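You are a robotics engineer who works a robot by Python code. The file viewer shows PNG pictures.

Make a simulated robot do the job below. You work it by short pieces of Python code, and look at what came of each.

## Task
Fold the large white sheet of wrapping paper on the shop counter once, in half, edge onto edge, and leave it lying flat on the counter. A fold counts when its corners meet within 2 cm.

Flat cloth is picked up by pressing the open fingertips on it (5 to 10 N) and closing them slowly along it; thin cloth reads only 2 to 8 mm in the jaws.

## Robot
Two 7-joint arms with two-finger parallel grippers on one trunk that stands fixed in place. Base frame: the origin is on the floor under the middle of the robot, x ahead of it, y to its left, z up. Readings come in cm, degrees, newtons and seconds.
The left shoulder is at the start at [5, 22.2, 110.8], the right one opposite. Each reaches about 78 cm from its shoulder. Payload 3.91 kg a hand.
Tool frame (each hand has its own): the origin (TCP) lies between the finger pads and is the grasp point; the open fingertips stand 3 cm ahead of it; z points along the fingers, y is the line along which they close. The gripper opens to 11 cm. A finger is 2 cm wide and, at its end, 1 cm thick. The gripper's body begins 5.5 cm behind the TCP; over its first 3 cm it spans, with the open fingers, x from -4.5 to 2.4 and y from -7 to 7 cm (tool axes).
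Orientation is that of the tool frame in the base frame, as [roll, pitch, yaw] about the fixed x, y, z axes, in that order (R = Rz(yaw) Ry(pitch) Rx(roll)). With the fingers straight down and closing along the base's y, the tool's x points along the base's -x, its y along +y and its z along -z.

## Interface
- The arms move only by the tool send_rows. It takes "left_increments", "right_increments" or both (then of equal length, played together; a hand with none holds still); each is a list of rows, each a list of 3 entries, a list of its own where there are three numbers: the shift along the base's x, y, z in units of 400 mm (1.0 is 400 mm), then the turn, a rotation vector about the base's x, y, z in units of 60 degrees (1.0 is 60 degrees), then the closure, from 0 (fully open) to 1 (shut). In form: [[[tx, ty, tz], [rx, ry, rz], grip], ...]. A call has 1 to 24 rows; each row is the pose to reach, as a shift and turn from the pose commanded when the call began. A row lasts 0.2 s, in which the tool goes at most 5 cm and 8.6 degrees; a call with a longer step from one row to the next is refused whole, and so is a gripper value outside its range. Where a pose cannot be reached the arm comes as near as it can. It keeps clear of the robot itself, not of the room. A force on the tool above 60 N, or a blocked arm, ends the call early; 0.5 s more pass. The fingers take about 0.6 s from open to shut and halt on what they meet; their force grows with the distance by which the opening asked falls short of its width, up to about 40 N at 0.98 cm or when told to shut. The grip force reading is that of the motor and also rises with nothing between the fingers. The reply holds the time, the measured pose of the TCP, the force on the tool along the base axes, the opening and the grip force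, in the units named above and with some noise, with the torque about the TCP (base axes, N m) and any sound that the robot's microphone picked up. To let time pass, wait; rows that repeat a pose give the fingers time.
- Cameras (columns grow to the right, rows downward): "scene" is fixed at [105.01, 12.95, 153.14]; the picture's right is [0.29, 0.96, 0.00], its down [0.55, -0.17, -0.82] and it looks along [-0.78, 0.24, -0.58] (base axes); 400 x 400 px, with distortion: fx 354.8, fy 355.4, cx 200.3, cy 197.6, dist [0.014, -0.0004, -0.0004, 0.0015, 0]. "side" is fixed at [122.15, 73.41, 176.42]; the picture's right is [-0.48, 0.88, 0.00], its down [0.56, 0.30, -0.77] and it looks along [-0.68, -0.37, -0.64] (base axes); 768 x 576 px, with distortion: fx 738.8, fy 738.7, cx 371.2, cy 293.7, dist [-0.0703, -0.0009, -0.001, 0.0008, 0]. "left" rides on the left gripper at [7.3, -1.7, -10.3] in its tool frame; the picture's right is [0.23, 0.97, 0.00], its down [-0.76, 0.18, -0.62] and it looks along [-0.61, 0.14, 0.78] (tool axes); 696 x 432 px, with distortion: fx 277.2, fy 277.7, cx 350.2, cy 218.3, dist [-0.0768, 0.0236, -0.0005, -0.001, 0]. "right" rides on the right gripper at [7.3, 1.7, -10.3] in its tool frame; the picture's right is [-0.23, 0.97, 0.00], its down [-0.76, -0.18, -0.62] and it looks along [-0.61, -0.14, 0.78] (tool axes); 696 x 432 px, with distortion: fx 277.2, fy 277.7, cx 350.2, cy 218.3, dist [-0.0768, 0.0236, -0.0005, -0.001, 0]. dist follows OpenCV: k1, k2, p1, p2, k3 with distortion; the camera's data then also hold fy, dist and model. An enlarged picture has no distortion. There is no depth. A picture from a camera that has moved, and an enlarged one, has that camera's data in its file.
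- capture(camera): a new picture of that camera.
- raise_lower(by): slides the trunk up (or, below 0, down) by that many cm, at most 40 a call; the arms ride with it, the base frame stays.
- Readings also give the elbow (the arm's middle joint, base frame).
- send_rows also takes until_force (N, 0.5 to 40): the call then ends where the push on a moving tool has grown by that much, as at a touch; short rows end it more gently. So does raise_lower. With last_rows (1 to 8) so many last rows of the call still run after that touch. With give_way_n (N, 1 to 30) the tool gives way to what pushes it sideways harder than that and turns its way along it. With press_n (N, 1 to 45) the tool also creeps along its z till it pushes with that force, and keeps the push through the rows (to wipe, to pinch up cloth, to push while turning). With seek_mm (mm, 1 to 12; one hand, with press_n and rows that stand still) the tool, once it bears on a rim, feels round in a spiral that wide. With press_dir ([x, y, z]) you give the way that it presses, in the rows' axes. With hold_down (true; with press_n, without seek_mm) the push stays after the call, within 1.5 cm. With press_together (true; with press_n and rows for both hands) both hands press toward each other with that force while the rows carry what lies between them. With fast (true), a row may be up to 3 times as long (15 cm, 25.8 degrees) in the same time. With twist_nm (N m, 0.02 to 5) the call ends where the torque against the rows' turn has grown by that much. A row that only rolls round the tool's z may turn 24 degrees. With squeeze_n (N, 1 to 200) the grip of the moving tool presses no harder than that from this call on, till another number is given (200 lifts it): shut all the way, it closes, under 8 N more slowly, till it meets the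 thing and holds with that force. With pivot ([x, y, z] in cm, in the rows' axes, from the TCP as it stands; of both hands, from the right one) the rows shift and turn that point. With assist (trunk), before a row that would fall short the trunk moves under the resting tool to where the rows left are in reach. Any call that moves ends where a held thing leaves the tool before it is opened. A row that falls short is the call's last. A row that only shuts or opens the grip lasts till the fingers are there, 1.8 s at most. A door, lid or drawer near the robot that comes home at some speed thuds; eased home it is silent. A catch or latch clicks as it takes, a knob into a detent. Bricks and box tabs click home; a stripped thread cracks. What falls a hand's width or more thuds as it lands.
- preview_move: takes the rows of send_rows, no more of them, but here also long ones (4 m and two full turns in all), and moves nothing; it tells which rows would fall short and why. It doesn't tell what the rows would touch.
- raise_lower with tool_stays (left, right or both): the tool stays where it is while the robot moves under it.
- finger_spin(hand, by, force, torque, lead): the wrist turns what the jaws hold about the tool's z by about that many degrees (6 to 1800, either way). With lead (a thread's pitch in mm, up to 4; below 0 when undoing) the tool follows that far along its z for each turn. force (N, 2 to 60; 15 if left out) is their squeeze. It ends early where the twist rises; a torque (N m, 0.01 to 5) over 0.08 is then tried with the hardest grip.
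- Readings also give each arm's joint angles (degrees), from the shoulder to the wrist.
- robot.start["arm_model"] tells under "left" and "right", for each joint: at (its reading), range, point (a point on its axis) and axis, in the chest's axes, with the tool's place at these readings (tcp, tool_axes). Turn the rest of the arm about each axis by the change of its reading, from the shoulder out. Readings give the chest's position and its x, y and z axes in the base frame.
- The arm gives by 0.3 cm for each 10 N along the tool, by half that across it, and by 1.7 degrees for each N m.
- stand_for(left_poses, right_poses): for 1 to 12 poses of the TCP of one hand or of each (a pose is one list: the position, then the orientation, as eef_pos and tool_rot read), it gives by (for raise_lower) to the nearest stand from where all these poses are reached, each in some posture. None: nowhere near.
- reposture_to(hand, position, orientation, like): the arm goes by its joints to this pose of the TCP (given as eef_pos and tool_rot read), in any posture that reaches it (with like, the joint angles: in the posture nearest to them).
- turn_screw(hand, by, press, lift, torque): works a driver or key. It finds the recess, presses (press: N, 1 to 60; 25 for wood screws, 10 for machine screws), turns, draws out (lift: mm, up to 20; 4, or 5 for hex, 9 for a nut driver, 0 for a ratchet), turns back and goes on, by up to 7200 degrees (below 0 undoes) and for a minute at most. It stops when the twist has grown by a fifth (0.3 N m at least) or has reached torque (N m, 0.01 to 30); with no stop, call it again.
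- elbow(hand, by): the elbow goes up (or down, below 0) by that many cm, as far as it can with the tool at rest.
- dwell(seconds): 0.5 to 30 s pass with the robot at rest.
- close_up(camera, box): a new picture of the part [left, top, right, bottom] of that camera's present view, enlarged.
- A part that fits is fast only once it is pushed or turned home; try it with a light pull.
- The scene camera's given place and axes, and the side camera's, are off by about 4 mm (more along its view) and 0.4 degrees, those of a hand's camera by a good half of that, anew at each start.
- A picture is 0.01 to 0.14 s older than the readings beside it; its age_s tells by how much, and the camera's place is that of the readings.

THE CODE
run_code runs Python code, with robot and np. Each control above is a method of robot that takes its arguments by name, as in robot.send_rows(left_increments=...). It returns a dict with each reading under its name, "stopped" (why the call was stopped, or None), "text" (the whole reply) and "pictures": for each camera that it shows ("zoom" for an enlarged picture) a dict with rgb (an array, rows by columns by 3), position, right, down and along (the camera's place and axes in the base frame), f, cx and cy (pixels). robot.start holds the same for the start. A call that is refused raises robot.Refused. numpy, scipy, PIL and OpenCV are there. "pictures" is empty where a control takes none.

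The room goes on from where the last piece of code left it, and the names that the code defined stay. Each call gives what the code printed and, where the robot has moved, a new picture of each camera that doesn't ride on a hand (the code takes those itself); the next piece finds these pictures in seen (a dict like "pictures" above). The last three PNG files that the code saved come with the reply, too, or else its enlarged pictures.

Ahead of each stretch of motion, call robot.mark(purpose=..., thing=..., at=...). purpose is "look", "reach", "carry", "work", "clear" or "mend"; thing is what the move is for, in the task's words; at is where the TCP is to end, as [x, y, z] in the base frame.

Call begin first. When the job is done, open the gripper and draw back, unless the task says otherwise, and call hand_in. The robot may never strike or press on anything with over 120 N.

Request:
begin()

```text
The code runs in /workdir/runs/start0.
clock: 0.0
left_eef_pos: [19.01, 28.27, 118.3]
left_tool_rot: [-180.0, 0.1, -179.9]
left_ft_force: [-0.2, 0.5, 0.3]
left_ft_torque: [-0.04, 0.01, 0.01]
left_gripper_width: 11.01
left_gripper_force: 0.0
left_joint angles: [22.7, 120.4, 30.0, 124.8, -31.9, 109.4, -132.0]
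left_elbow: [0.41, 47.26, 125.94]
right_eef_pos: [34.16, 1.66, 115.4]
right_tool_rot: [179.9, 0.0, -179.9]
right_ft_force: [-0.2, -0.1, -0.1]
right_ft_torque: [0.0, 0.0, 0.01]
right_gripper_width: 11.0
right_gripper_force: 0.0
right_joint angles: [118.1, 10.0, -76.6, 89.5, -61.3, 106.7, -92.9]
right_elbow: [30.73, -25.54, 125.11]
trunk travel left (down, up): [-35.0, 13.2]
chest position: [-0.09, 0.02, 110.76]
chest axes: [[1.0, -0.0002, 0.0], [0.0002, 1.0, 0.0], [0.0, 0.0, 1.0]]
at 0 s; pictures: scene, side
```

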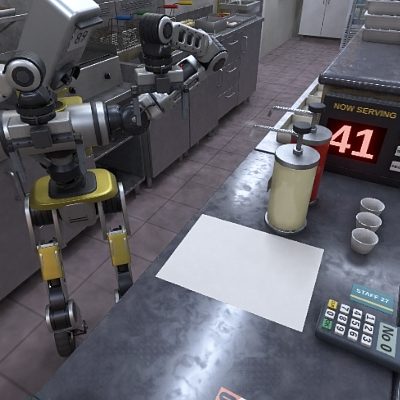

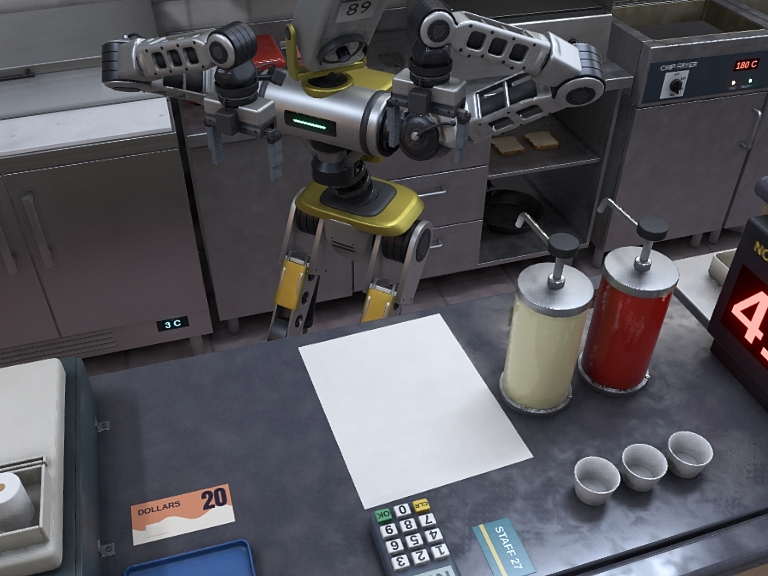

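```python
import numpy as np, cv2
from PIL import Image
print(robot.start.keys())
for k,v in robot.start.items():
    if k not in('pictures','text'): print(k, v)
for c,p in robot.start['pictures'].items():
    print(c,{k:(v if k!='rgb' else v.shape) for k,v in p.items()})
    Image.fromarray(p['rgb']).save(f'start_{c}.png')
r=robot.close_up(camera='side',box=[270,290,570,520])
print(r['text'])
z=r['pictures']['zoom']; print({k:(v if k!='rgb' else v.shape) for k,v in z.items()})
Image.fromarray(z['rgb']).save('z1.png')
r2=robot.close_up(camera='scene',box=[140,180,340,350])
z2=r2['pictures']['zoom']; print({k:(v if k!='rgb' else v.shape) for k,v in z2.items()})
Image.fromarray(z2['rgb']).save('z2.png')
```

```text
dict_keys(['stopped', 'text', 'clock', 'left_eef_pos', 'left_tool_rot', 'left_ft_force', 'left_ft_torque', 'left_gripper_width', 'left_gripper_force', 'left_joint angles', 'left_elbow', 'right_eef_pos', 'right_tool_rot', 'right_ft_force', 'right_ft_torque', 'right_gripper_width', 'right_gripper_force', 'right_joint angles', 'right_elbow', 'trunk travel left (down, up)', 'chest position', 'chest axes', 'pictures', 'arm_model'])
stopped None
clock 0.0
left_eef_pos [19.01, 28.27, 118.3]
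left_tool_rot [-180.0, 0.1, -179.9]
left_ft_force [-0.2, 0.5, 0.3]
left_ft_torque [-0.04, 0.01, 0.01]
left_gripper_width 11.01
left_gripper_force 0.0
left_joint angles [22.7, 120.4, 30.0, 124.8, -31.9, 109.4, -132.0]
left_elbow [0.41, 47.26, 125.94]
right_eef_pos [34.16, 1.66, 115.4]
right_tool_rot [179.9, 0.0, -179.9]
right_ft_force [-0.2, -0.1, -0.1]
right_ft_torque [0.0, 0.0, 0.01]
right_gripper_width 11.0
right_gripper_force 0.0
right_joint angles [118.1, 10.0, -76.6, 89.5, -61.3, 106.7, -92.9]
right_elbow [30.73, -25.54, 125.11]
trunk travel left (down, up) [-35.0, 13.2]
chest position [-0.09, 0.02, 110.76]
chest axes [[1.0, -0.0002, 0.0], [0.0002, 1.0, 0.0], [0.0, 0.0, 1.0]]
arm_model {'left': {'at': [22.68, 120.35, 29.97, 124.81, -31.85, 109.43, -131.95], 'range': [[-66.0, 170.0], [-23.0, 147.0], [-147.0, 147.0], [2.0, 144.0], [-164.0, 164.0], [-115.0, 115.0], [-172.0, 172.0]], 'point': [[5.0, 15.78, 0.0], [5.0, 22.22, 0.0], [3.26, 29.93, 4.16], [0.47, 47.4, 15.34], [6.69, 42.08, 20.02], [19.05, 28.37, 26.58], [19.05, 28.36, 21.08]], 'axis': [[0.0, -1.0, 0.0], [0.9227, 0.0, 0.3855], [0.1948, -0.8629, -0.4662], [0.7491, 0.4377, -0.4972], [-0.631, 0.6999, -0.3346], [0.7427, 0.6697, 0.0001], [-0.0015, 0.0015, 1.0]], 'slides': [False, False, False, False, False, False, False], 'tcp': [19.07, 28.34, 7.58], 'tool_axes': [[-1.0, -0.0016, -0.0015], [-0.0016, 1.0, -0.0015], [0.0015, -0.0015, -1.0]]}, 'right': {'at': [118.05, 10.03, -76.57, 89.48, -61.29, 106.73, -92.89], 'range': [[-66.0, 170.0], [-23.0, 147.0], [-147.0, 147.0], [2.0, 144.0], [-164.0, 164.0], [-115.0, 115.0], [-172.0, 172.0]], 'point': [[5.0, -15.78, 0.0], [5.0, -22.22, 0.0], [12.76, -23.78, 4.13], [30.94, -25.49, 14.35], [33.12, -17.05, 17.93], [34.07, 1.68, 23.59], [34.07, 1.69, 18.09]], 'axis': [[0.0, -1.0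, 0.0], [0.4703, 0.0, -0.8825], [0.869, -0.1742, 0.4631], [-0.4931, -0.2288, 0.8393], [0.0482, 0.9561, 0.2889], [-0.9987, 0.0505, -0.0007], [0.0007, 0.001, -1.0]], 'slides': [False, False, False, False, False, False, False], 'tcp': [34.08, 1.7, 4.59], 'tool_axes': [[-1.0, 0.0, -0.0007], [0.0, 1.0, 0.001], [0.0007, 0.001, -1.0]]}}
scene {'position': array([105.01,  12.95, 153.14]), 'right': array([0.2907, 0.9568, 0.    ]), 'down': array([ 0.5538, -0.1682, -0.8155]), 'along': array([-0.7803,  0.237 , -0.5788]), 'f': 354.8, 'cx': 200.3, 'cy': 197.6, 'fy': 355.4, 'dist': array([ 0.014 , -0.0004, -0.0004,  0.0015,  0.    ]), 'model': 'radial', 'age_s': 0.034, 'rgb': (400, 400, 3)}
right {'position': array([ 26.78,   3.28, 125.57]), 'right': array([0.2289, 0.9735, 0.0013]), 'down': array([ 0.7606, -0.1796,  0.6239]), 'along': array([ 0.6076, -0.1418, -0.7815]), 'f': 277.2, 'cx': 350.2, 'cy': 218.3, 'fy': 277.7, 'dist': array([-0.0768,  0.0236, -0.0005, -0.001 ,  0.    ]), 'model': 'radial', 'age_s': 0.052, 'rgb': (432, 696, 3)}
left {'position': array([ 11.82,  26.6 , 128.63]), 'right': array([-0.2298,  0.9732, -0.0029]), 'down': array([0.7595, 0.1813, 0.6247]), 'along': array([ 0.6085,  0.1413, -0.7809]), 'f': 277.2, 'cx': 350.2, 'cy': 218.3, 'fy': 277.7, 'dist': array([-0.0768,  0.0236, -0.0005, -0.001 ,  0.    ]), 'model': 'radial', 'age_s': 0.041, 'rgb': (432, 696, 3)}
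side {'position': array([122.15,  73.41, 176.42]), 'right': array([-0.476 ,  0.8794,  0.    ]), 'down': array([ 0.5603,  0.3033, -0.7707]), 'along': array([-0.6778, -0.3669, -0.6372]), 'f': 738.8, 'cx': 371.2, 'cy': 293.7, 'fy': 738.7, 'dist': array([-0.0703, -0.0009, -0.001 ,  0.0008,  0.    ]), 'model': 'radial', 'age_s': 0.034, 'rgb': (576, 768, 3)}
2.47 times; it has an f, cx and cy of its own
{'position': array([122.15,  73.41, 176.42]), 'right': array([-0.476 ,  0.8794,  0.    ]), 'down': array([ 0.5603,  0.3033, -0.7707]), 'along': array([-0.6778, -0.3669, -0.6372]), 'f': 1826.7, 'cx': 261.6, 'cy': 9.0, 'age_s': 0.034, 'rgb': (576, 768, 3)}
{'position': array([105.01,  12.95, 153.14]), 'right': array([0.2907, 0.9568, 0.    ]), 'down': array([ 0.5538, -0.1682, -0.8155]), 'along': array([-0.7803,  0.237 , -0.5788]), 'f': 711.5, 'cx': 120.8, 'cy': 65.2, 'age_s': 0.034, 'rgb': (400, 400, 3)}
at 0 s; pictures: start_side.png, z1.png, z2.png
```

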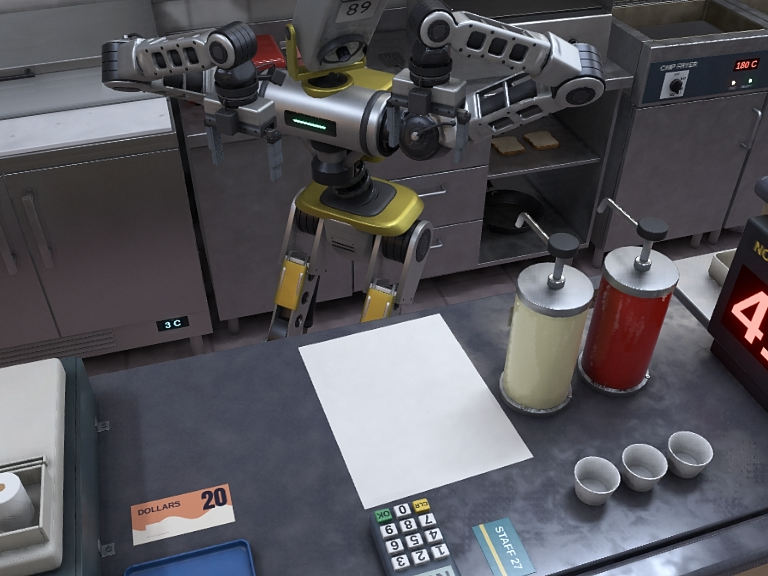

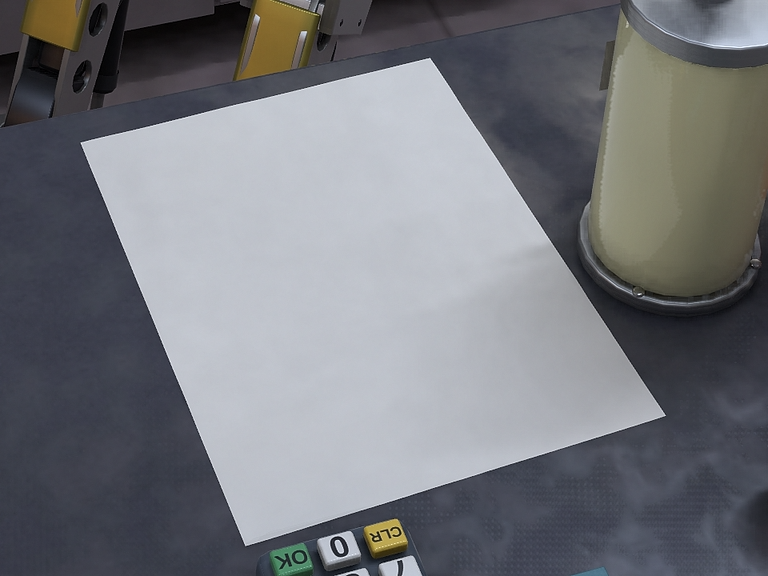

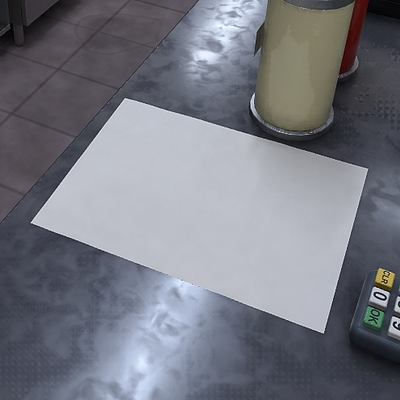

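```python
def ray(p,u,v):
    fy=p.get('fy',p['f'])
    if 'dist' in p and p['dist'] is not None:
        K=np.array([[p['f'],0,p['cx']],[0,fy,p['cy']],[0,0,1]])
        x,y=cv2.undistortPoints(np.array([[[u,v]]],float),K,np.array(p['dist'],float))[0,0]
    else:
        x,y=(u-p['cx'])/p['f'],(v-p['cy'])/fy
    d=np.array(p['along'])+x*np.array(p['right'])+y*np.array(p['down'])
    return np.array(p['position'],float),d/np.linalg.norm(d)
def tri(rs):
    A=np.zeros((3,3));b=np.zeros(3)
    for o,d in rs:
        M=np.eye(3)-np.outer(d,d);A+=M;b+=M@o
    X=np.linalg.solve(A,b)
    return X,[np.linalg.norm(np.cross(X-o,d)) for o,d in rs]
def onz(p,u,v,z):
    o,d=ray(p,u,v);return o+d*(z-o[2])/d[2]
def proj(p,X):
    X=np.atleast_2d(np.array(X,float))-np.array(p['position'])
    R=np.array([p['right'],p['down'],p['along']]);c=X@R.T
    K=np.array([[p['f'],0,p['cx']],[0,p.get('fy',p['f']),p['cy']],[0,0,1]])
    return cv2.projectPoints(c,np.zeros(3),np.zeros(3),K,np.array(p.get('dist',np.zeros(5)),float))[0][:,0]
S=[(80.5,142.5),(430.5,58),(666,415.5),(245.5,546)]
C=[(30.5,222.5),(125,98),(368,168.5),(324.5,333.5)]
corn=[]
for s,c in zip(S,C):
    X,e=tri([ray(z,*s),ray(z2,*c)]);corn.append(X);print(X.round(2),np.round(e,2))
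corn=np.array(corn)
print([np.linalg.norm(corn[i]-corn[(i+1)%4]) for i in range(4)])
for c in['left','right']:
    Image.fromarray(robot.start['pictures'][c]['rgb']).save(f'h_{c}.png')
```

```text
[48.13 19.45 90.19] [0.54 0.54]
[28.86 36.85 90.22] [0.46 0.46]
[51.24 62.17 89.95] [0.39 0.39]
[70.67 44.76 89.89] [0.44 0.44]
[np.float64(25.964411560866246), np.float64(33.790880497189335), np.float64(26.08379724271132), np.float64(33.89006115795753)]
at 0 s; pictures: h_left.png, h_right.png
```

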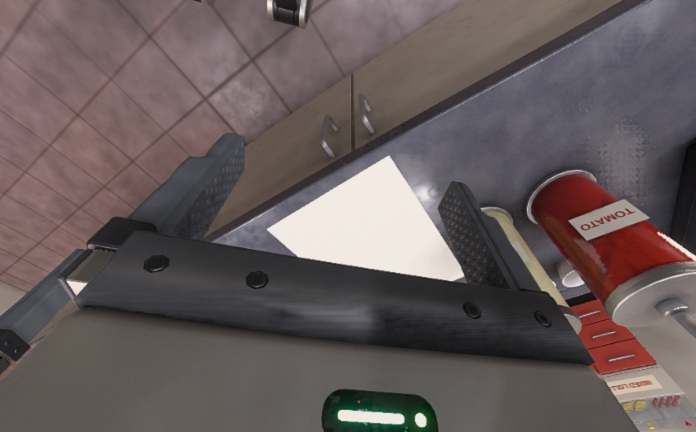

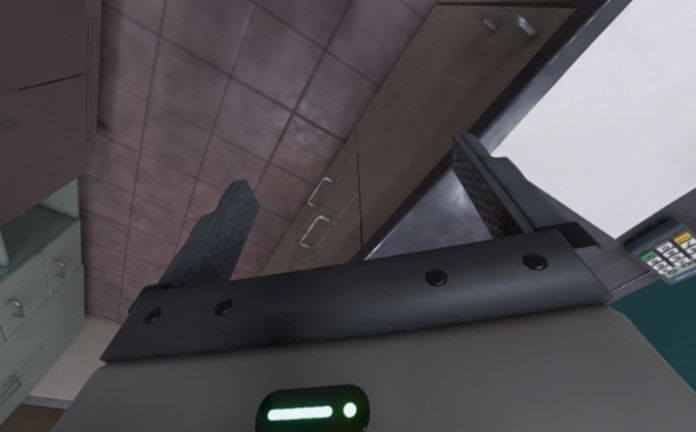

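```python
def cu(cam,box,name):
    p=robot.close_up(camera=cam,box=box)['pictures']['zoom']
    Image.fromarray(p['rgb']).save(name); return p
za=cu('side',[460,180,740,420],'a.png')
zb=cu('scene',[235,85,365,245],'b.png')
zc=cu('side',[340,440,560,576],'c.png')
```

```text
at 0 s; pictures: a.png, b.png, c.png
```

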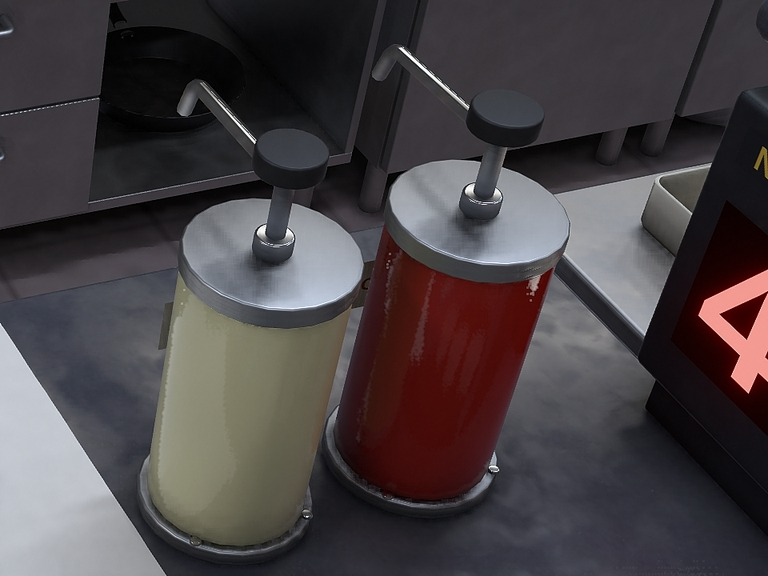

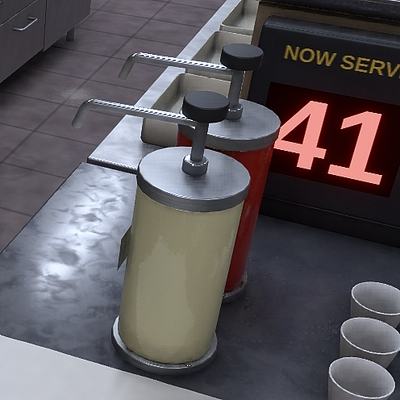

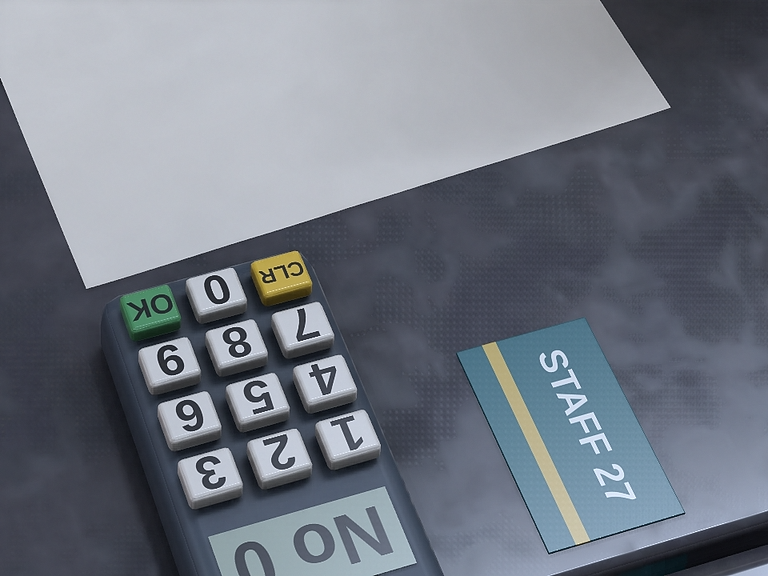

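```python
P=robot.start['pictures']
A,B,Cc,D=corn
U=(B-A+Cc-D);U[2]=0;U/=np.linalg.norm(U)
V=np.array([U[1],-U[0],0]);Z=np.array([0,0,1.])
O=A.copy();O[2]=0
print('U',U,'V',V,(D-A)/np.linalg.norm(D-A))
def uv(X):X=np.array(X,float)-O;return np.array([X@U,X@V,X[2]])
def W(u,v,zz):return O+u*U+v*V+zz*Z
print('corners',[uv(c).round(2) for c in corn])
# using hand cams too
for nm,pl,s,c in [('A',('left',267,229),S[0],C[0]),('B',('left',390,155),S[1],C[1]),('D',('right',615,239),S[3],C[3])]:
    X,e=tri([ray(P[pl[0]],*pl[1:]),ray(z,*s),ray(z2,*c)]);print(nm,uv(X).round(2),np.round(e,2), uv(onz(P[pl[0]],*pl[1:],90)).round(2))
for i in range(4): print(uv(onz(z,*S[i],90)).round(2),uv(onz(z2,*C[i],90)).round(2))
for nm,a,b in [('mayo knob',(291,149),(206,98)),('mayo spout tip',(184,112),(77,125)),('mayo spout bend',(197,86),(90,103)),('ket knob',(506,109),(242,49)),('ket tip',(378,78),(122,77)),('mayo lid',(273,255),(195,170))]:
    X,e=tri([ray(za,*a),ray(zb,*b)]);print(nm,uv(X).round(1),X.round(1),np.round(e,2))
print('mayo base left',uv(onz(za,138,490,90.5)).round(1))
print('edge side',[uv(onz(z,*q,90)).round(1) for q in [(0,127),(300,68),(620,5)]])
print('edge scene',[uv(onz(z2,*q,90)).round(1) for q in [(0,222),(100,111),(198,0)]])
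print('keypad',[uv(onz(z2,*q,90)).round(1) for q in [(349,345),(372,272)]])
X,e=tri([ray(zc,150,305),ray(z2,375,317)]);print('OK key',uv(X).round(1),e)
X,e=tri([ray(zc,282,270),ray(z2,385,277)]);print('CLR key',uv(X).round(1),e)
for nm,s in [('L',[5,22.2,110.8]),('R',[5,-22.2,110.8])]:print(nm,uv(s).round(1))
# top view
def topview(p,zz=90,ur=(-35,55),vr=(-15,60),s=10):
    us=np.arange(ur[1],ur[0],-1/s);vs=np.arange(vr[1],vr[0],-1/s)
    uu,vv=np.meshgrid(us,vs)
    X=O+uu[...,None]*U+vv[...,None]*V+zz*Z
    px=proj(p,X.reshape(-1,3)).reshape(uu.shape+(2,)).astype(np.float32)
    im=cv2.remap(p['rgb'],px[...,0],px[...,1],cv2.INTER_LINEAR)
    for u in range(int(np.ceil(ur[0]/10))*10,ur[1],10):
        x=int((ur[1]-u)*s);cv2.line(im,(x,0),(x,8),(255,255,0),1);cv2.putText(im,str(u),(x+2,20),0,.4,(255,255,0))
    for v in range(int(np.ceil(vr[0]/10))*10,vr[1],10):
        y=int((vr[1]-v)*s);cv2.line(im,(0,y),(8,y),(255,255,0),1);cv2.putText(im,str(v),(10,y+4),0,.4,(255,255,0))
    return im
Image.fromarray(topview(P['side'])).save('t1.png');Image.fromarray(topview(P['scene'])).save('t2.png')
```

```text
U [-0.74337766  0.66887193  0.        ] V [0.66887193 0.74337766 0.        ] [ 0.66499879  0.74679158 -0.00888554]
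corners [array([ 0.  ,  0.  , 90.19]), array([2.596e+01, 5.000e-02, 9.022e+01]), array([26.26, 33.84, 89.95]), array([ 0.17, 33.89, 89.89])]
A [ 4.000e-02 -2.000e-01  9.002e+01] [0.16 0.56 0.54] [-8.0e-02 -3.2e-01  9.0e+01]
B [26.09 -0.16 90.  ] [0.13 0.46 0.49] [26.03 -0.29 90.  ]
D [-7.000e-02  3.380e+01  8.982e+01] [0.51 0.35 0.63] [-0.48 33.07 90.  ]
[-0.31  0.47 90.  ] [ 0.69 -0.59 90.  ]
[25.71  0.43 90.  ] [26.81 -0.49 90.  ]
[25.89 34.24 90.  ] [26.7  33.63 90.  ]
[-0.19 34.34 90.  ] [ 0.55 33.65 90.  ]
mayo knob [ 32.5  22.2 119.2] [ 38.8  57.7 119.2] [0.37 0.37]
mayo spout tip [ 33.   10.1 113.8] [ 30.4  49.  113.8] [0.38 0.38]
mayo spout bend [ 32.9  11.2 116.5] [ 31.2  49.8 116.5] [0.35 0.35]
ket knob [ 46.4  22.9 119.2] [ 29.   67.6 119.2] [0.36 0.36]
ket tip [ 47.   10.7 113.8] [ 20.4  58.8 113.8] [0.42 0.42]
mayo lid [ 32.6  22.4 111.6] [ 38.8  57.9 111.6] [0.44 0.44]
mayo base left [27.3 20.2 90.5]
edge side [array([-5.1, -2.9, 90. ]), array([16.5, -1.7, 90. ]), array([41.4, -0.3, 90. ])]
edge scene [array([-0.8, -3.9, 90. ]), array([22.6, -2.4, 90. ]), array([57.7, -0.6, 90. ])]
keypad [array([ 0.3, 36.1, 90. ]), array([10.3, 36.7, 90. ])]
OK key [ 1.3 37.8 93.6] [np.float64(0.3516514828569967), np.float64(0.3516514828570138)]
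CLR key [ 6.6 38.  93.6] [np.float64(0.3661282686723552), np.float64(0.3661282686723314)]
L [ 33.9 -26.8 110.8]
R [  4.2 -59.8 110.8]
at 0 s; pictures: t1.png, t2.png
```

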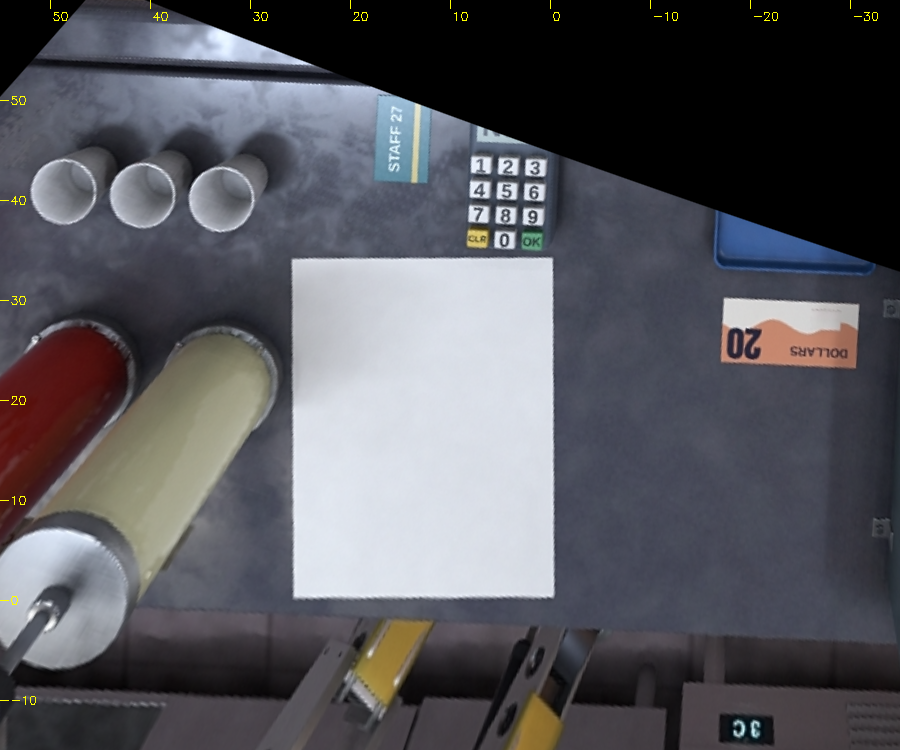

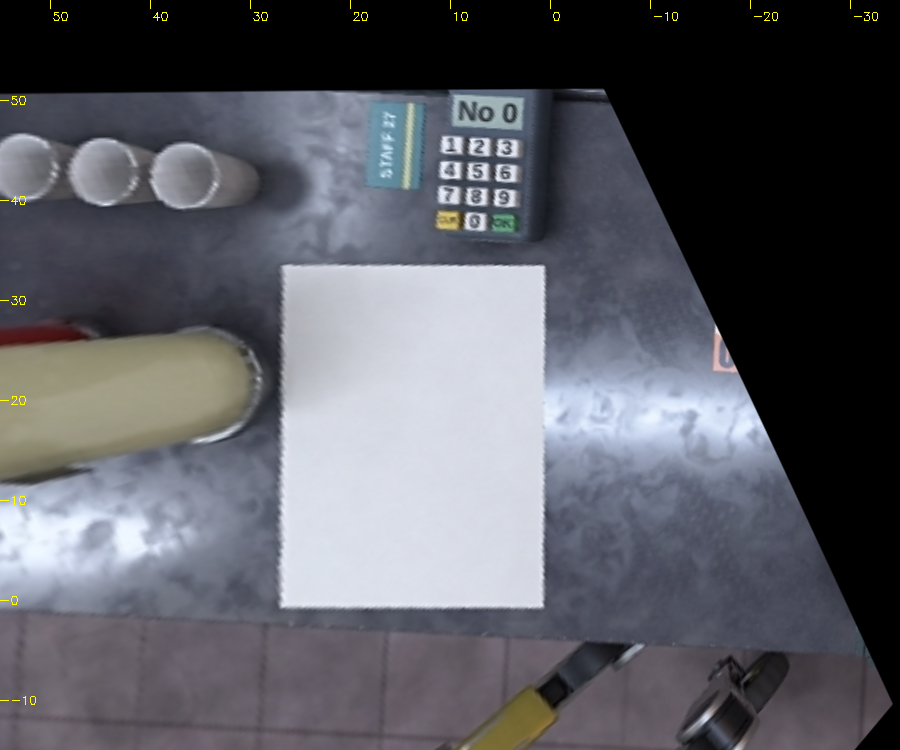

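```python
from scipy.spatial.transform import Rotation as Rot
from scipy.optimize import least_squares
AM=robot.start['arm_model']
def fk(hand,q,chest=110.76):
    m=AM[hand];R=np.eye(3);t=np.zeros(3);pts=[]
    for i in range(7):
        p=np.array(m['point'][i]);a=np.array(m['axis'][i]);a=a/np.linalg.norm(a)
        pts.append(R@p+t)
        Ri=Rot.from_rotvec(a*np.radians(q[i]-m['at'][i])).as_matrix()
        t=t+R@(p-Ri@p);R=R@Ri
    off=np.array([-0.09,0.02,chest])
    return R@np.array(m['tcp'])+t+off,R@np.array(m['tool_axes']).T,np.array(pts)+off
def ik(hand,p,Rm,q0,chest=110.76,w=0.003):
    lo,hi=np.array(AM[hand]['range']).T
    def f(q):
        a,b,_=fk(hand,q,chest)
        return np.r_[a-p,30*Rot.from_matrix(b@Rm.T).as_rotvec(),w*(q-q0)]
    s=least_squares(f,np.clip(q0,lo+2.1,hi-2.1),bounds=(lo+2,hi-2))
    return s.x,np.linalg.norm(s.fun[:6])
def Rtool(theta,phi=0):
    # jaws' plane holds the U axis; theta = dip of that plane (0 level, 90 down); phi = fingers turned toward -U inside that plane
    th,ph=np.radians([theta,phi])
    d=np.cos(th)*V-np.sin(th)*Z;y=np.sin(th)*V+np.cos(th)*Z
    zt=np.cos(ph)*d-np.sin(ph)*U
    return np.c_[np.cross(y,zt),y,zt]
def rpy(Rm):return Rot.from_matrix(Rm).as_euler('xyz',degrees=True)
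qL=np.array(AM['left']['at']);qR=np.array(AM['right']['at'])
print(fk('left',qL)[:2])
for chest in [110.76,120]:
  for phi in [0,20,35]:
    q=qL.copy();print('chest',chest,'phi',phi)
    for (u,v,zz,th) in [(13,-4,100,70),(13,-2,88,55),(13,-7,90,30),(13,-6,90,15),(13,-2,103,50),(13,8,106,80),(13,18,100,100),(13,21,94,110),(13,26,94,95)]:
        q,e=ik('left',W(u,v,zz),Rtool(th,phi),q,chest)
        pts=fk('left',q,chest)[2]
        print((u,v,zz,th),q.round(0),round(e,2),'elb',uv(pts[3]).round(0),'wr',uv(pts[5]).round(0))
cu('side',[170,20,330,200],'a.png');cu('side',[370,0,620,190],'b.png');cu('left',[230,50,430,230],'c.png');
```

```text
(array([ 18.98,  28.36, 118.34]), array([[-1.    , -0.0016,  0.0015],
       [-0.0016,  1.    , -0.0015],
       [-0.0015, -0.0015, -1.    ]]))
chest 110.76 phi 0
(13, -4, 100, 70) [ -26.  138.   33.  132.  -78.   69. -155.] 0.0 elb [ 38.  -5. 131.] wr [ 13. -10. 118.]
(13, -2, 88, 55) [ -54.  145.   31.  135. -118.   72. -123.] 0.0 elb [ 29.  -1. 124.] wr [ 13. -13. 104.]
(13, -7, 90, 30) [ -64.  145.   43.  142. -127.  103. -115.] 5.52 elb [ 27.   1. 120.] wr [ 14. -18. 103.]
(13, -6, 90, 15) [ -64.  145.   37.  142. -138.  112. -115.] 8.56 elb [ 27.   1. 120.] wr [ 15. -18. 102.]
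(13, -2, 103, 50) [ -47.  129.   61.  136. -101.  100. -145.] 0.0 elb [ 37.  -0. 124.] wr [ 13. -14. 118.]
(13, 8, 106, 80) [ -64.  118.   84.  109.  -86.  104. -170.] 5.14 elb [ 40.   2. 118.] wr [ 12.   0. 124.]
(13, 18, 100, 100) [ -64.  119.   70.   97.  -79.   92. -170.] 14.99 elb [ 40.   2. 117.] wr [ 12.   8. 119.]
(13, 21, 94, 110) [ -64.  119.   60.   95.  -76.   82. -170.] 19.19 elb [ 40.   2. 117.] wr [ 12.  10. 113.]
(13, 26, 94, 95) [ -60.  124.   45.   92.  -90.   67. -170.] 18.14 elb [ 38.   2. 119.] wr [ 12.  10. 109.]
chest 110.76 phi 20
(13, -4, 100, 70) [ -17.  119.   26.  142.  -95.   61. -155.] 0.0 elb [ 46.  -4. 125.] wr [ 19. -10. 117.]
(13, -2, 88, 55) [ -56.  124.   28.  142. -147.   68. -127.] 0.7 elb [ 39.   1. 119.] wr [ 19. -12. 102.]
(13, -7, 90, 30) [ -64.  145.   32.  142. -152.   93. -114.] 6.14 elb [ 28.   1. 120.] wr [ 16. -17. 100.]
(13, -6, 90, 15) [ -64.  145.   26.  142. -162.  102. -116.] 7.86 elb [ 28.   1. 120.] wr [ 18. -16.  99.]
(13, -2, 103, 50) [ -40.  115.   55.  142. -112.   83. -154.] 1.97 elb [ 44.  -1. 121.] wr [ 18. -12. 118.]
(13, 8, 106, 80) [ -64.  107.   85.  118.  -90.   86. -170.] 6.0 elb [ 45.   0. 115.] wr [ 18.  -0. 123.]
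(13, 18, 100, 100) [ -64.  109.   71.  103.  -83.   75. -170.] 14.35 elb [ 44.   1. 115.] wr [ 16.   8. 118.]
(13, 21, 94, 110) [ -64.  111.   61.  100.  -79.   65. -170.] 17.93 elb [ 44.   1. 115.] wr [ 17.  10. 112.]
(13, 26, 94, 95) [ -45.  124.   20.   98.  -90.   34. -170.] 16.95 elb [ 40.   0. 121.] wr [ 17.  11. 107.]
chest 110.76 phi 35
(13, -4, 100, 70) [ -11.   99.   19.  142. -103.   58. -167.] 1.96 elb [ 51.  -3. 116.] wr [ 23.  -7. 115.]
(13, -2, 88, 55) [  -4.   71.  -19.  142. -159.   63. -170.] 1.49 elb [ 52.  -5. 100.] wr [ 23. -10. 100.]
(13, -7, 90, 30) [ 101.   22. -145.  142. -162.  110. -104.] 6.48 elb [ 20.  -1. 115.] wr [ 17. -23.  96.]
(13, -6, 90, 15) [ 104.   23. -145.  142. -162.  113. -113.] 7.18 elb [ 21.  -1. 116.] wr [ 16. -22.  97.]
(13, -2, 103, 50) [ 136.   81. -122.  142. -118.   70. -170.] 3.94 elb [ 50.  -2. 115.] wr [ 22.  -8. 117.]
(13, 8, 106, 80) [ 159.   76. -145.  125.  -91.   60. -170.] 6.69 elb [ 50.  -3. 118.] wr [ 21.  -1. 120.]
(13, 18, 100, 100) [  72.   76.  -58.  106.  -90.   72. -170.] 13.88 elb [ 46.   0. 109.] wr [ 20.   8. 116.]
(13, 21, 94, 110) [  53.   70.  -41.   99.  -90.   74. -170.] 16.72 elb [ 45.   0. 105.] wr [ 19.  11. 112.]
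(13, 26, 94, 95) [ 126.   68. -145.   98.  -97.   30. -170.] 16.28 elb [ 44.   1. 117.] wr [ 20.  12. 106.]
chest 120 phi 0
(13, -4, 100, 70) [ -43.  140.   30.  134.  -98.   61. -140.] 0.0 elb [ 34.  -2. 136.] wr [ 13. -10. 118.]
(13, -2, 88, 55) [ -64.  145.   24.  130. -132.   65. -116.] 3.29 elb [ 28.   1. 129.] wr [ 15. -11. 106.]
(13, -7, 90, 30) [ -64.  145.   28.  142. -140.   91. -109.] 10.38 elb [ 28.   1. 129.] wr [ 17. -16. 108.]
(13, -6, 90, 15) [ -64.  145.   24.  142. -147.  101. -108.] 13.81 elb [ 28.   1. 129.] wr [ 18. -16. 108.]
(13, -2, 103, 50) [ -52.  137.   43.  138. -114.   87. -130.] 0.0 elb [ 33.   0. 133.] wr [ 13. -14. 118.]
(13, 8, 106, 80) [ -55.  119.   54.  113.  -90.   82. -170.] 3.85 elb [ 41.   1. 128.] wr [ 12.   1. 124.]
(13, 18, 100, 100) [ -64.  121.   51.  100.  -85.   72. -170.] 14.55 elb [ 39.   2. 126.] wr [ 12.   7. 118.]
(13, 21, 94, 110) [ -64.  124.   40.   97.  -82.   58. -170.] 19.22 elb [ 38.   2. 126.] wr [ 13.   8. 113.]
(13, 26, 94, 95) [ -62.  133.   23.   90.  -90.   42. -170.] 16.65 elb [ 34.   2. 128.] wr [ 14.  11. 109.]
chest 120 phi 20
(13, -4, 100, 70) [ -40.  119.   25.  142. -122.   56. -141.] 0.43 elb [ 43.  -0. 130.] wr [ 19. -10. 117.]
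(13, -2, 88, 55) [ -64.  145.   14.  134. -162.   60.  -99.] 1.87 elb [ 28.   1. 129.] wr [ 19. -11. 104.]
(13, -7, 90, 30) [ -64.  145.   19.  142. -162.   84. -107.] 9.02 elb [ 28.   1. 129.] wr [ 20. -15. 107.]
(13, -6, 90, 15) [ -64.  145.   20.  142. -162.   95. -112.] 12.54 elb [ 28.   1. 129.] wr [ 19. -15. 107.]
(13, -2, 103, 50) [ -50.  123.   37.  142. -135.   74. -137.] 2.64 elb [ 40.   1. 130.] wr [ 17. -12. 117.]
(13, 8, 106, 80) [ -23.  123.   12.  122.  -90.   43. -170.] 4.2 elb [ 44.  -3. 134.] wr [ 19.   1. 122.]
(13, 18, 100, 100) [ -58.  113.   43.  105.  -90.   51. -170.] 13.81 elb [ 43.   1. 126.] wr [ 17.   8. 116.]
(13, 21, 94, 110) [ -64.  116.   38.  100.  -87.   40. -170.] 17.81 elb [ 41.   2. 125.] wr [ 17.   9. 111.]
(13, 26, 94, 95) [ -56.  134.    6.   93.  -90.    9. -170.] 15.13 elb [ 35.   1. 130.] wr [ 20.  12. 108.]
chest 120 phi 35
(13, -4, 100, 70) [ -36.  100.   18.  142. -134.   46. -152.] 1.77 elb [ 50.  -2. 124.] wr [ 23.  -8. 114.]
(13, -2, 88, 55) [  -3.   70.  -29.  133. -162.   54. -170.] 3.82 elb [ 52.  -6. 109.] wr [ 23.  -8. 104.]
(13, -7, 90, 30) [  90.   18. -145.  138. -162.  113. -100.] 7.31 elb [ 18.  -2. 118.] wr [ 18. -25. 101.]
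(13, -6, 90, 15) [  91.   18. -145.  131. -162.  113. -109.] 9.58 elb [ 18.  -2. 119.] wr [ 15. -23. 100.]
(13, -2, 103, 50) [ 128.   78. -145.  142. -152.   57. -151.] 4.05 elb [ 48.  -1. 123.] wr [ 22.  -8. 115.]
(13, 8, 106, 80) [ 142.   80. -145.  125. -105.   49. -170.] 5.3 elb [ 50.  -2. 124.] wr [ 21.   1. 120.]
(13, 18, 100, 100) [ 126.   72. -145.  108.  -94.   33. -170.] 13.26 elb [ 46.   0. 125.] wr [ 20.   8. 114.]
(13, 21, 94, 110) [ 115.   68. -145.  101.  -91.   23. -170.] 16.85 elb [ 44.   1. 124.] wr [ 20.   9. 108.]
(13, 26, 94, 95) [ 110.   65. -145.   91. -103.   14. -170.] 14.78 elb [ 42.   2. 123.] wr [ 21.  13. 106.]
at 0 s; pictures: a.png, b.png, c.png
```

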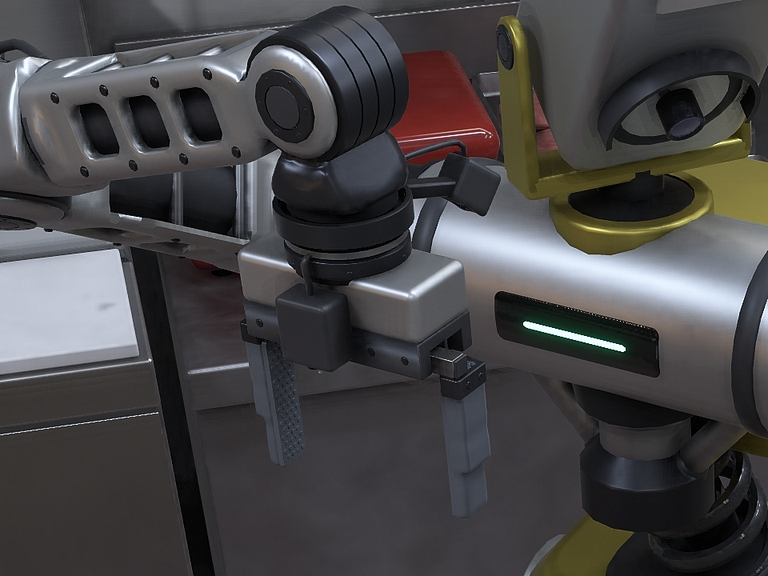

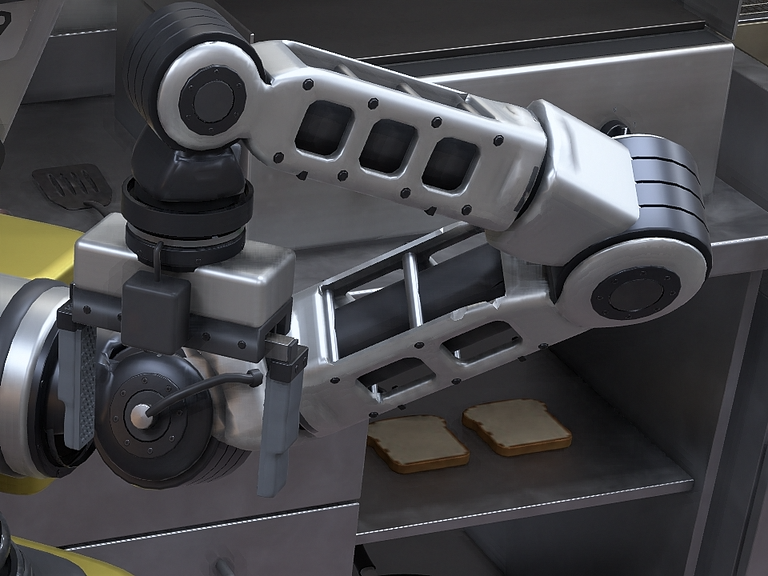

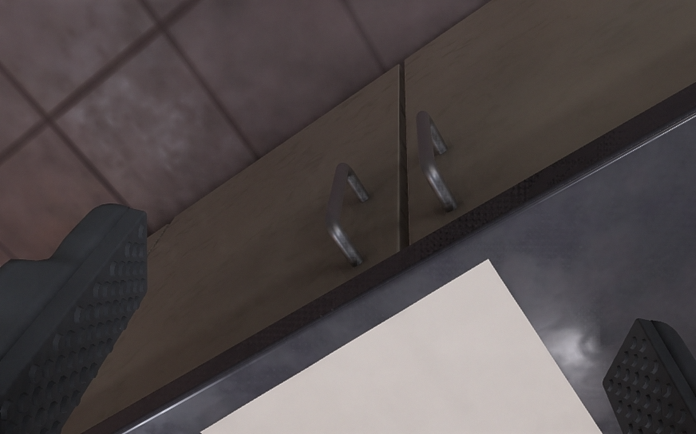

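```python
FL=np.diag([-1.,-1,1])
def Rt(theta,phi=0,flip=True):
    R=Rtool(theta,phi);return R@FL if flip else R
rng=np.random.default_rng(0)
def sols(hand,p,Rm,chest,n=12):
    lo,hi=np.array(AM[hand]['range']).T;out=[]
    for i in range(n):
        q,e=ik(hand,p,Rm,rng.uniform(lo+5,hi-5),chest,w=0.0005)
        if e<0.15: out.append((min((q-lo).min(),(hi-q).min()),q))
    return sorted(out,key=lambda t:-t[0])
import time;t0=time.time()
for chest in [92,101,110.76,120]:
  for phi in [0,20,40]:
    for (u,v,zz,th) in [(13,-6.3,90.5,20),(13,-6,91.5,40)]:
        s=sols('left',W(u,v,zz),Rt(th,phi),chest,8)
        print(chest,phi,th,[(round(m),q.round(0).astype(int).tolist(),uv(fk('left',q,chest)[2][3]).round(0).tolist()) for m,q in s[:2]])
print(time.time()-t0)
```

```text
92 0 20 []
92 0 40 [(2, [-23, 145, 53, 138, 95, -95, -140], [36.0, -8.0, 115.0]), (2, [-23, 145, 53, 138, -85, 95, 40], [36.0, -8.0, 115.0])]
92 20 20 []
92 20 40 []
92 40 20 []
92 40 40 []
101 0 20 []
101 0 40 []
101 20 20 []
101 20 40 []
101 40 20 []
101 40 40 []
110.76 0 20 [(7, [-3, 12, -38, 137, -66, -104, 145], [37.0, -23.0, 81.0]), (7, [-7, 7, -35, 137, 111, 98, -37], [37.0, -26.0, 81.0])]
110.76 0 40 [(2, [-1, -11, -22, 142, 121, 105, -60], [29.0, -31.0, 82.0]), (2, [3, -2, -25, 142, -54, -113, 126], [30.0, -26.0, 81.0])]
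110.76 20 20 []
110.76 20 40 []
110.76 40 20 []
110.76 40 40 []
120 0 20 [(15, [-23, -5, -23, 123, -77, -72, 157], [39.0, -36.0, 92.0])]
120 0 40 [(12, [-12, 0, -22, 132, -51, -94, 142], [37.0, -30.0, 91.0]), (4, [84, 36, -125, 132, -144, 111, 64], [26.0, 2.0, 116.0])]
120 20 20 [(13, [4, 45, -62, 131, 132, 96, 8], [45.0, -10.0, 98.0]), (13, [-25, 20, -28, 131, 120, 67, -13], [48.0, -27.0, 94.0])]
120 20 40 [(3, [34, 57, -81, 141, -10, -100, -154], [42.0, -2.0, 105.0]), (2, [-11, 35, -32, 141, -26, -88, 170], [47.0, -17.0, 95.0])]
120 40 20 [(11, [43, 62, -111, 133, 133, 90, 36], [43.0, -1.0, 108.0]), (11, [7, 62, -71, 133, 127, 77, 25], [49.0, -6.0, 104.0])]
120 40 40 [(3, [-34, 11, -1, 141, -3, -47, 131], [49.0, -33.0, 95.0]), (3, [-15, 61, -35, 141, -26, -62, -164], [53.0, -10.0, 104.0])]
33.62452507019043
at 0 s; pictures: none, as the robot has not moved
```

```python
last=robot.start
def pose(hand,r=None):
    r=r or last
    return np.array(r[hand+'_eef_pos'],float),Rot.from_euler('xyz',r[hand+'_tool_rot'],degrees=True).as_matrix()
def row(p0,R0,p,R,g):
    return [((p-p0)/40).tolist(),(Rot.from_matrix(R@R0.T).as_rotvec(degrees=True)/60).tolist(),float(g)]
p0,R0=pose('left')
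for phi in [0,20]:
    way=[(13,-4,100,70),(13,-2,91,55),(13,-6.5,90,40),(13,-6,91,25),(13,-2,103,50),(13,8,106,80),(13,18,100,100),(13,21,96,100)]
    rows=[row(p0,R0,W(u,v,zz),Rt(th,phi),0) for u,v,zz,th in way]
    r=robot.preview_move(left_increments=rows);print(r)
    print(robot.stand_for(left_poses=[list(W(u,v,zz))+list(rpy(Rt(th,phi))) for u,v,zz,th in way]))
for q in [(340,158),(333,127),(372,133),(366,103)]:
    o,d=ray(P['left'],*q);o2=uv(o);d2=np.array([d@U,d@V,d[2]]);t=(-0.2-o2[1])/d2[1];print((o2+t*d2).round(1))
```

```text
{'stopped': None, 'text': 'left hand would fall short: row 3, 4, 5 (row 3: joint 1, 2 at its end (1 is at the shoulder); short by 1.0 cm and 3.0 degrees; another posture of the arm reaches the last pose; with assist the robot looks for a place from which the rows are in reach)', 'left hand would fall short': 'row 3, 4, 5 (row 3: joint 1, 2 at its end (1 is at the shoulder); short by 1.0 cm and 3.0 degrees; another posture of the arm reaches the last pose; with assist the robot looks for a place from which the rows are in reach)', 'pictures': {}}
{'stopped': None, 'text': 'by: 10.0', 'by': 10.0, 'pictures': {}}
{'stopped': None, 'text': 'left hand would fall short: row 2, 3, 4, 5 (row 2: joint 4 at its end (1 is at the shoulder); short by 6.1 cm and 11.0 degrees; another posture of the arm reaches the last pose; with assist the robot looks for a place from which the rows are in reach)', 'left hand would fall short': 'row 2, 3, 4, 5 (row 2: joint 4 at its end (1 is at the shoulder); short by 6.1 cm and 11.0 degrees; another posture of the arm reaches the last pose; with assist the robot looks for a place from which the rows are in reach)', 'pictures': {}}
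{'stopped': None, 'text': 'by: None', 'by': None, 'pictures': {}}
[16.2 -0.2 79.6]
[13.1 -0.2 58.3]
[23.6 -0.2 77.6]
[23.3 -0.2 57.3]
at 0 s; pictures: scene, side
```

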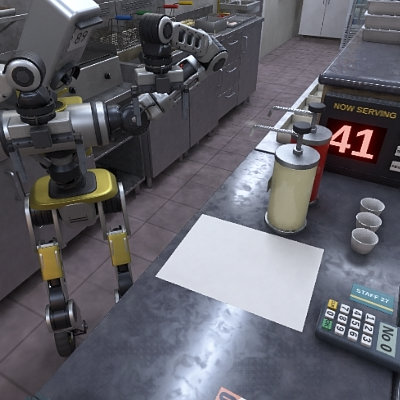

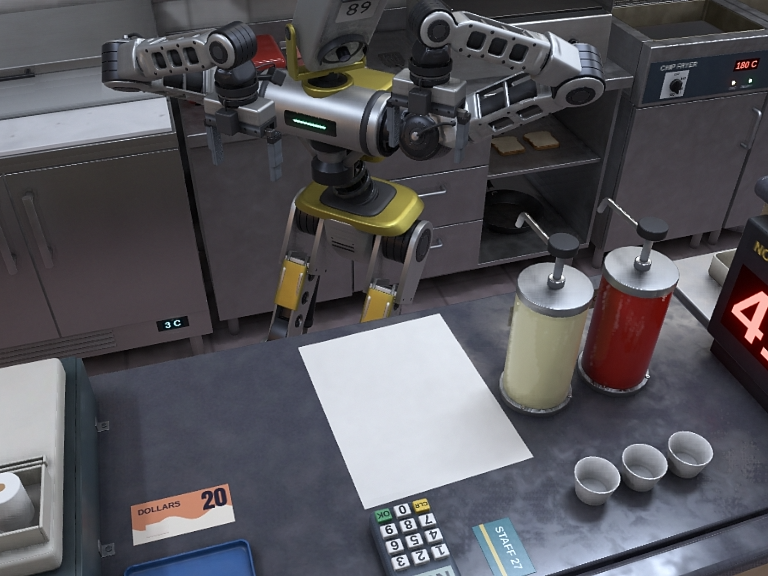

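```python
def rodr(a,t):
    K=np.array([[0,-a[2],a[1]],[a[2],0,-a[0]],[-a[1],a[0],0]]);return np.eye(3)+np.sin(t)*K+(1-np.cos(t))*K@K
MM={h:dict(p=np.array(AM[h]['point']),a=np.array([np.array(a)/np.linalg.norm(a) for a in AM[h]['axis']]),at=np.array(AM[h]['at']),tcp=np.array(AM[h]['tcp']),T=np.array(AM[h]['tool_axes']).T,rng=np.array(AM[h]['range'])) for h in AM}
def fk2(hand,q,chest):
    m=MM[hand];R=np.eye(3);t=np.array([-0.09,0.02,chest]);pts=np.zeros((7,3));ax=np.zeros((7,3))
    for i in range(7):
        pts[i]=R@m['p'][i]+t;ax[i]=R@m['a'][i]
        Ri=rodr(m['a'][i],np.radians(q[i]-m['at'][i]));t=t+R@(m['p'][i]-Ri@m['p'][i]);R=R@Ri
    return R@m['tcp']+t,R@m['T'],pts,ax
def jac(hand,q,chest):
    p,R,pts,ax=fk2(hand,q,chest);return p,R,pts,np.vstack([np.cross(ax,p-pts).T,30*ax.T])
def ikn(hand,pt,Rm,q,chest,it=30):
    q=np.array(q,float)
    for k in range(it):
        p,R,pts,J=jac(hand,q,chest)
        e=np.r_[pt-p,30*cv2.Rodrigues(Rm@R.T)[0].ravel()]
        if np.linalg.norm(e)<0.02:break
        dq=np.degrees(J.T@np.linalg.solve(J@J.T+0.5*np.eye(6),e));q+=dq*min(1,25/np.abs(dq).max())
    return q,np.linalg.norm(e),pts,J
def wrap(q):return (q+180)%360-180
def margin(hand,q):
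    r=MM[hand]['rng'];return np.minimum(q-r[:,0],r[:,1]-q)
def swivel(pts):
    s,e,w=pts[1],pts[3],pts[5];n=(w-s)/np.linalg.norm(w-s)
    dn=-Z-(-Z@n)*n;dn/=np.linalg.norm(dn);lf=np.cross(n,dn)
    d=e-s;return np.degrees(np.arctan2(d@lf,d@dn))
def segd(a,b,c,d):
    t=np.linspace(0,1,15)[:,None];return np.linalg.norm((a+t*(b-a))[:,None]-(c+t*(d-c))[None],axis=2).min()
def spout(pts):
    ss=[(W(33,10,114),W(33,11,116.5)),(W(33,11,116.5),W(33,22,117))]
    return min(segd(pts[i],pts[j],*s) for i,j in[(1,3),(3,5)] for s in ss)
def family(hand,pt,Rm,chest,q0):
    q,e,pts,J=ikn(hand,pt,Rm,q0,chest,80)
    if e>0.1:return []
    out=[]
    for sg in(1,-1):
        qq=q.copy();JJ=J;n0=None
        for k in range(45):
            n=np.linalg.svd(JJ)[2][-1]
            n=n*sg*np.sign(n[2]) if n0 is None else n*np.sign(n@n0)
            n0=n;qq,e,pp,JJ=ikn(hand,pt,Rm,qq+8*n,chest)
            if e<0.1:out.append((swivel(pp),wrap(qq),pp))
    return sorted(out,key=lambda t:t[0])
def show(pt,Rm,chest,q0,hand='left',sw=(0,30,60,90,120,150)):
    F=family(hand,pt,Rm,chest,q0)
    for s in sw:
        if not F: print('  none');break
        a,q,pp=min(F,key=lambda t:abs(t[0]-s))
        if abs(a-s)<10:print('   sw%4d'%a,q.round(0).astype(int),'m%4d'%margin(hand,q).min(),'elb',pp[3].round(0),'spout %.0f'%spout(pp))
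qd=np.array([-25,20,-28,131,120,67,-13.])
for chest in[122]:
  for (u,v,zz,th,ph) in [(13,-2,90,40,10),(13,-6.5,91,20,10),(13,-4,103,50,10),(13,8,106,80,10),(13,20,97,100,10),(13,25,97,90,10)]:
    print(chest,(u,v,zz,th,ph));show(W(u,v,zz),Rt(th,ph),chest,qd)
```

```text
122 (13, -2, 90, 40, 10)
   sw   0 [-17   4 -11 129 145  76 -37] m  14 elb [-2. 24. 93.] spout 33
   sw  28 [ -8  27 -26 129 153  89 -15] m  10 elb [ 3. 35. 95.] spout 31
   sw  60 [ 16  49 -57 129 168  99  12] m  -4 elb [ 12.  44. 102.] spout 22
   sw  90 [  58   54 -104  129 -175  101   40] m -10 elb [ 21.  45. 111.] spout 10
   sw 121 [  91   38 -143  129 -159   94   68] m   3 elb [ 29.  40. 121.] spout 11
   sw 147 [ 104   17 -161  129 -149   83   89] m -14 elb [ 33.  30. 127.] spout 22
122 (13, -6.5, 91, 20, 10)
   sw   3 [-20  16 -33 125 115  79 -12] m  18 elb [-3. 30. 94.] spout 37
   sw  29 [ -3  33 -52 125 126  99   0] m  16 elb [ 5. 37. 96.] spout 32
   sw  58 [ 27  42 -85 125 145 117  19] m  -2 elb [ 16.  41. 101.] spout 21
   sw  91 [  62   35 -124  125  177  127   52] m -13 elb [ 27.  38. 109.] spout 13
   sw 119 [  82   17 -147  125 -153  121   83] m  -6 elb [ 33.  30. 116.] spout 20
   sw 150 [  93   -7 -162  125 -130  104  106] m -15 elb [ 34.  18. 122.] spout 31
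122 (13, -4, 103, 50, 10)
   sw   0 [  7  -1 -11 145 150 117 -57] m  -1 elb [11. 21. 93.] spout 31
   sw  28 [ 14  24 -22 145 173 126 -27] m -10 elb [14. 34. 96.] spout 26
   sw  60 [  36   50  -46  145 -157  121   10] m  -6 elb [ 18.  44. 106.] spout 15
   sw  90 [  83   60  -97  145 -139  105   37] m  -1 elb [ 21.  47. 120.] spout 10
   sw 122 [ 126   45 -142  145 -129   83   58] m  -1 elb [ 24.  42. 134.] spout 20
   sw 147 [ 140   24 -159  145 -127   64   73] m -11 elb [ 24.  33. 142.] spout 28
122 (13, 8, 106, 80, 10)
   sw  -1 [  38   11   15  111 -176  137  -59] m -22 elb [ 24.  28. 100.] spout 18
   sw  31 [  35   37   -3  111 -135  125  -25] m -10 elb [ 20.  40. 104.] spout 12
   sw  60 [  44   60  -26  111 -113  106  -10] m   9 elb [ 17.  48. 112.] spout 9
   sw  90 [ 99  73 -95 111 -96  81  -4] m  32 elb [ 15.  50. 123.] spout 11
   sw 120 [ 147   57 -158  111  -78   56   -5] m -10 elb [ 16.  47. 135.] spout 16
   sw 148 [ 153   35 -179  111  -54   34  -19] m -31 elb [ 18.  39. 143.] spout 19
122 (13, 20, 97, 100, 10)
   sw   2 [  51   24   16   56 -163  117  -63] m  -1 elb [ 27.  35. 107.] spout 12
   sw  28 [  50   36   -7   56 -136  110  -51] m   4 elb [ 25.  40. 108.] spout 8
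   sw  58 [  58   49  -39   56 -107   98  -43] m  16 elb [ 23.  44. 112.] spout 4
   sw  88 [ 77  56 -81  56 -81  84 -42] m  31 elb [ 23.  46. 118.] spout 4
   sw 120 [ 102   52 -130   56  -51   70  -49] m  17 elb [ 24.  45. 125.] spout 7
   sw 148 [ 112   41 -163   56  -21   62  -61] m -15 elb [ 27.  41. 129.] spout 11
122 (13, 25, 97, 90, 10)
   sw  -1 [  57   24   17   48 -172  104  -69] m  -7 elb [ 28.  35. 109.] spout 12
   sw  31 [  56   37  -13   48 -139   99  -57] m  16 elb [ 26.  40. 110.] spout 8
   sw  61 [  64   48  -46   48 -111   89  -49] m  26 elb [ 24.  43. 114.] spout 4
   sw  88 [ 79  52 -83  48 -87  78 -48] m  37 elb [ 24.  45. 119.] spout 4
   sw 118 [  98   50 -125   48  -58   66  -52] m  21 elb [ 25.  44. 124.] spout 7
   sw 151 [ 108   39 -162   48  -23   57  -63] m -15 elb [ 28.  41. 128.] spout 11
at 0 s; pictures: none, as the robot has not moved
```

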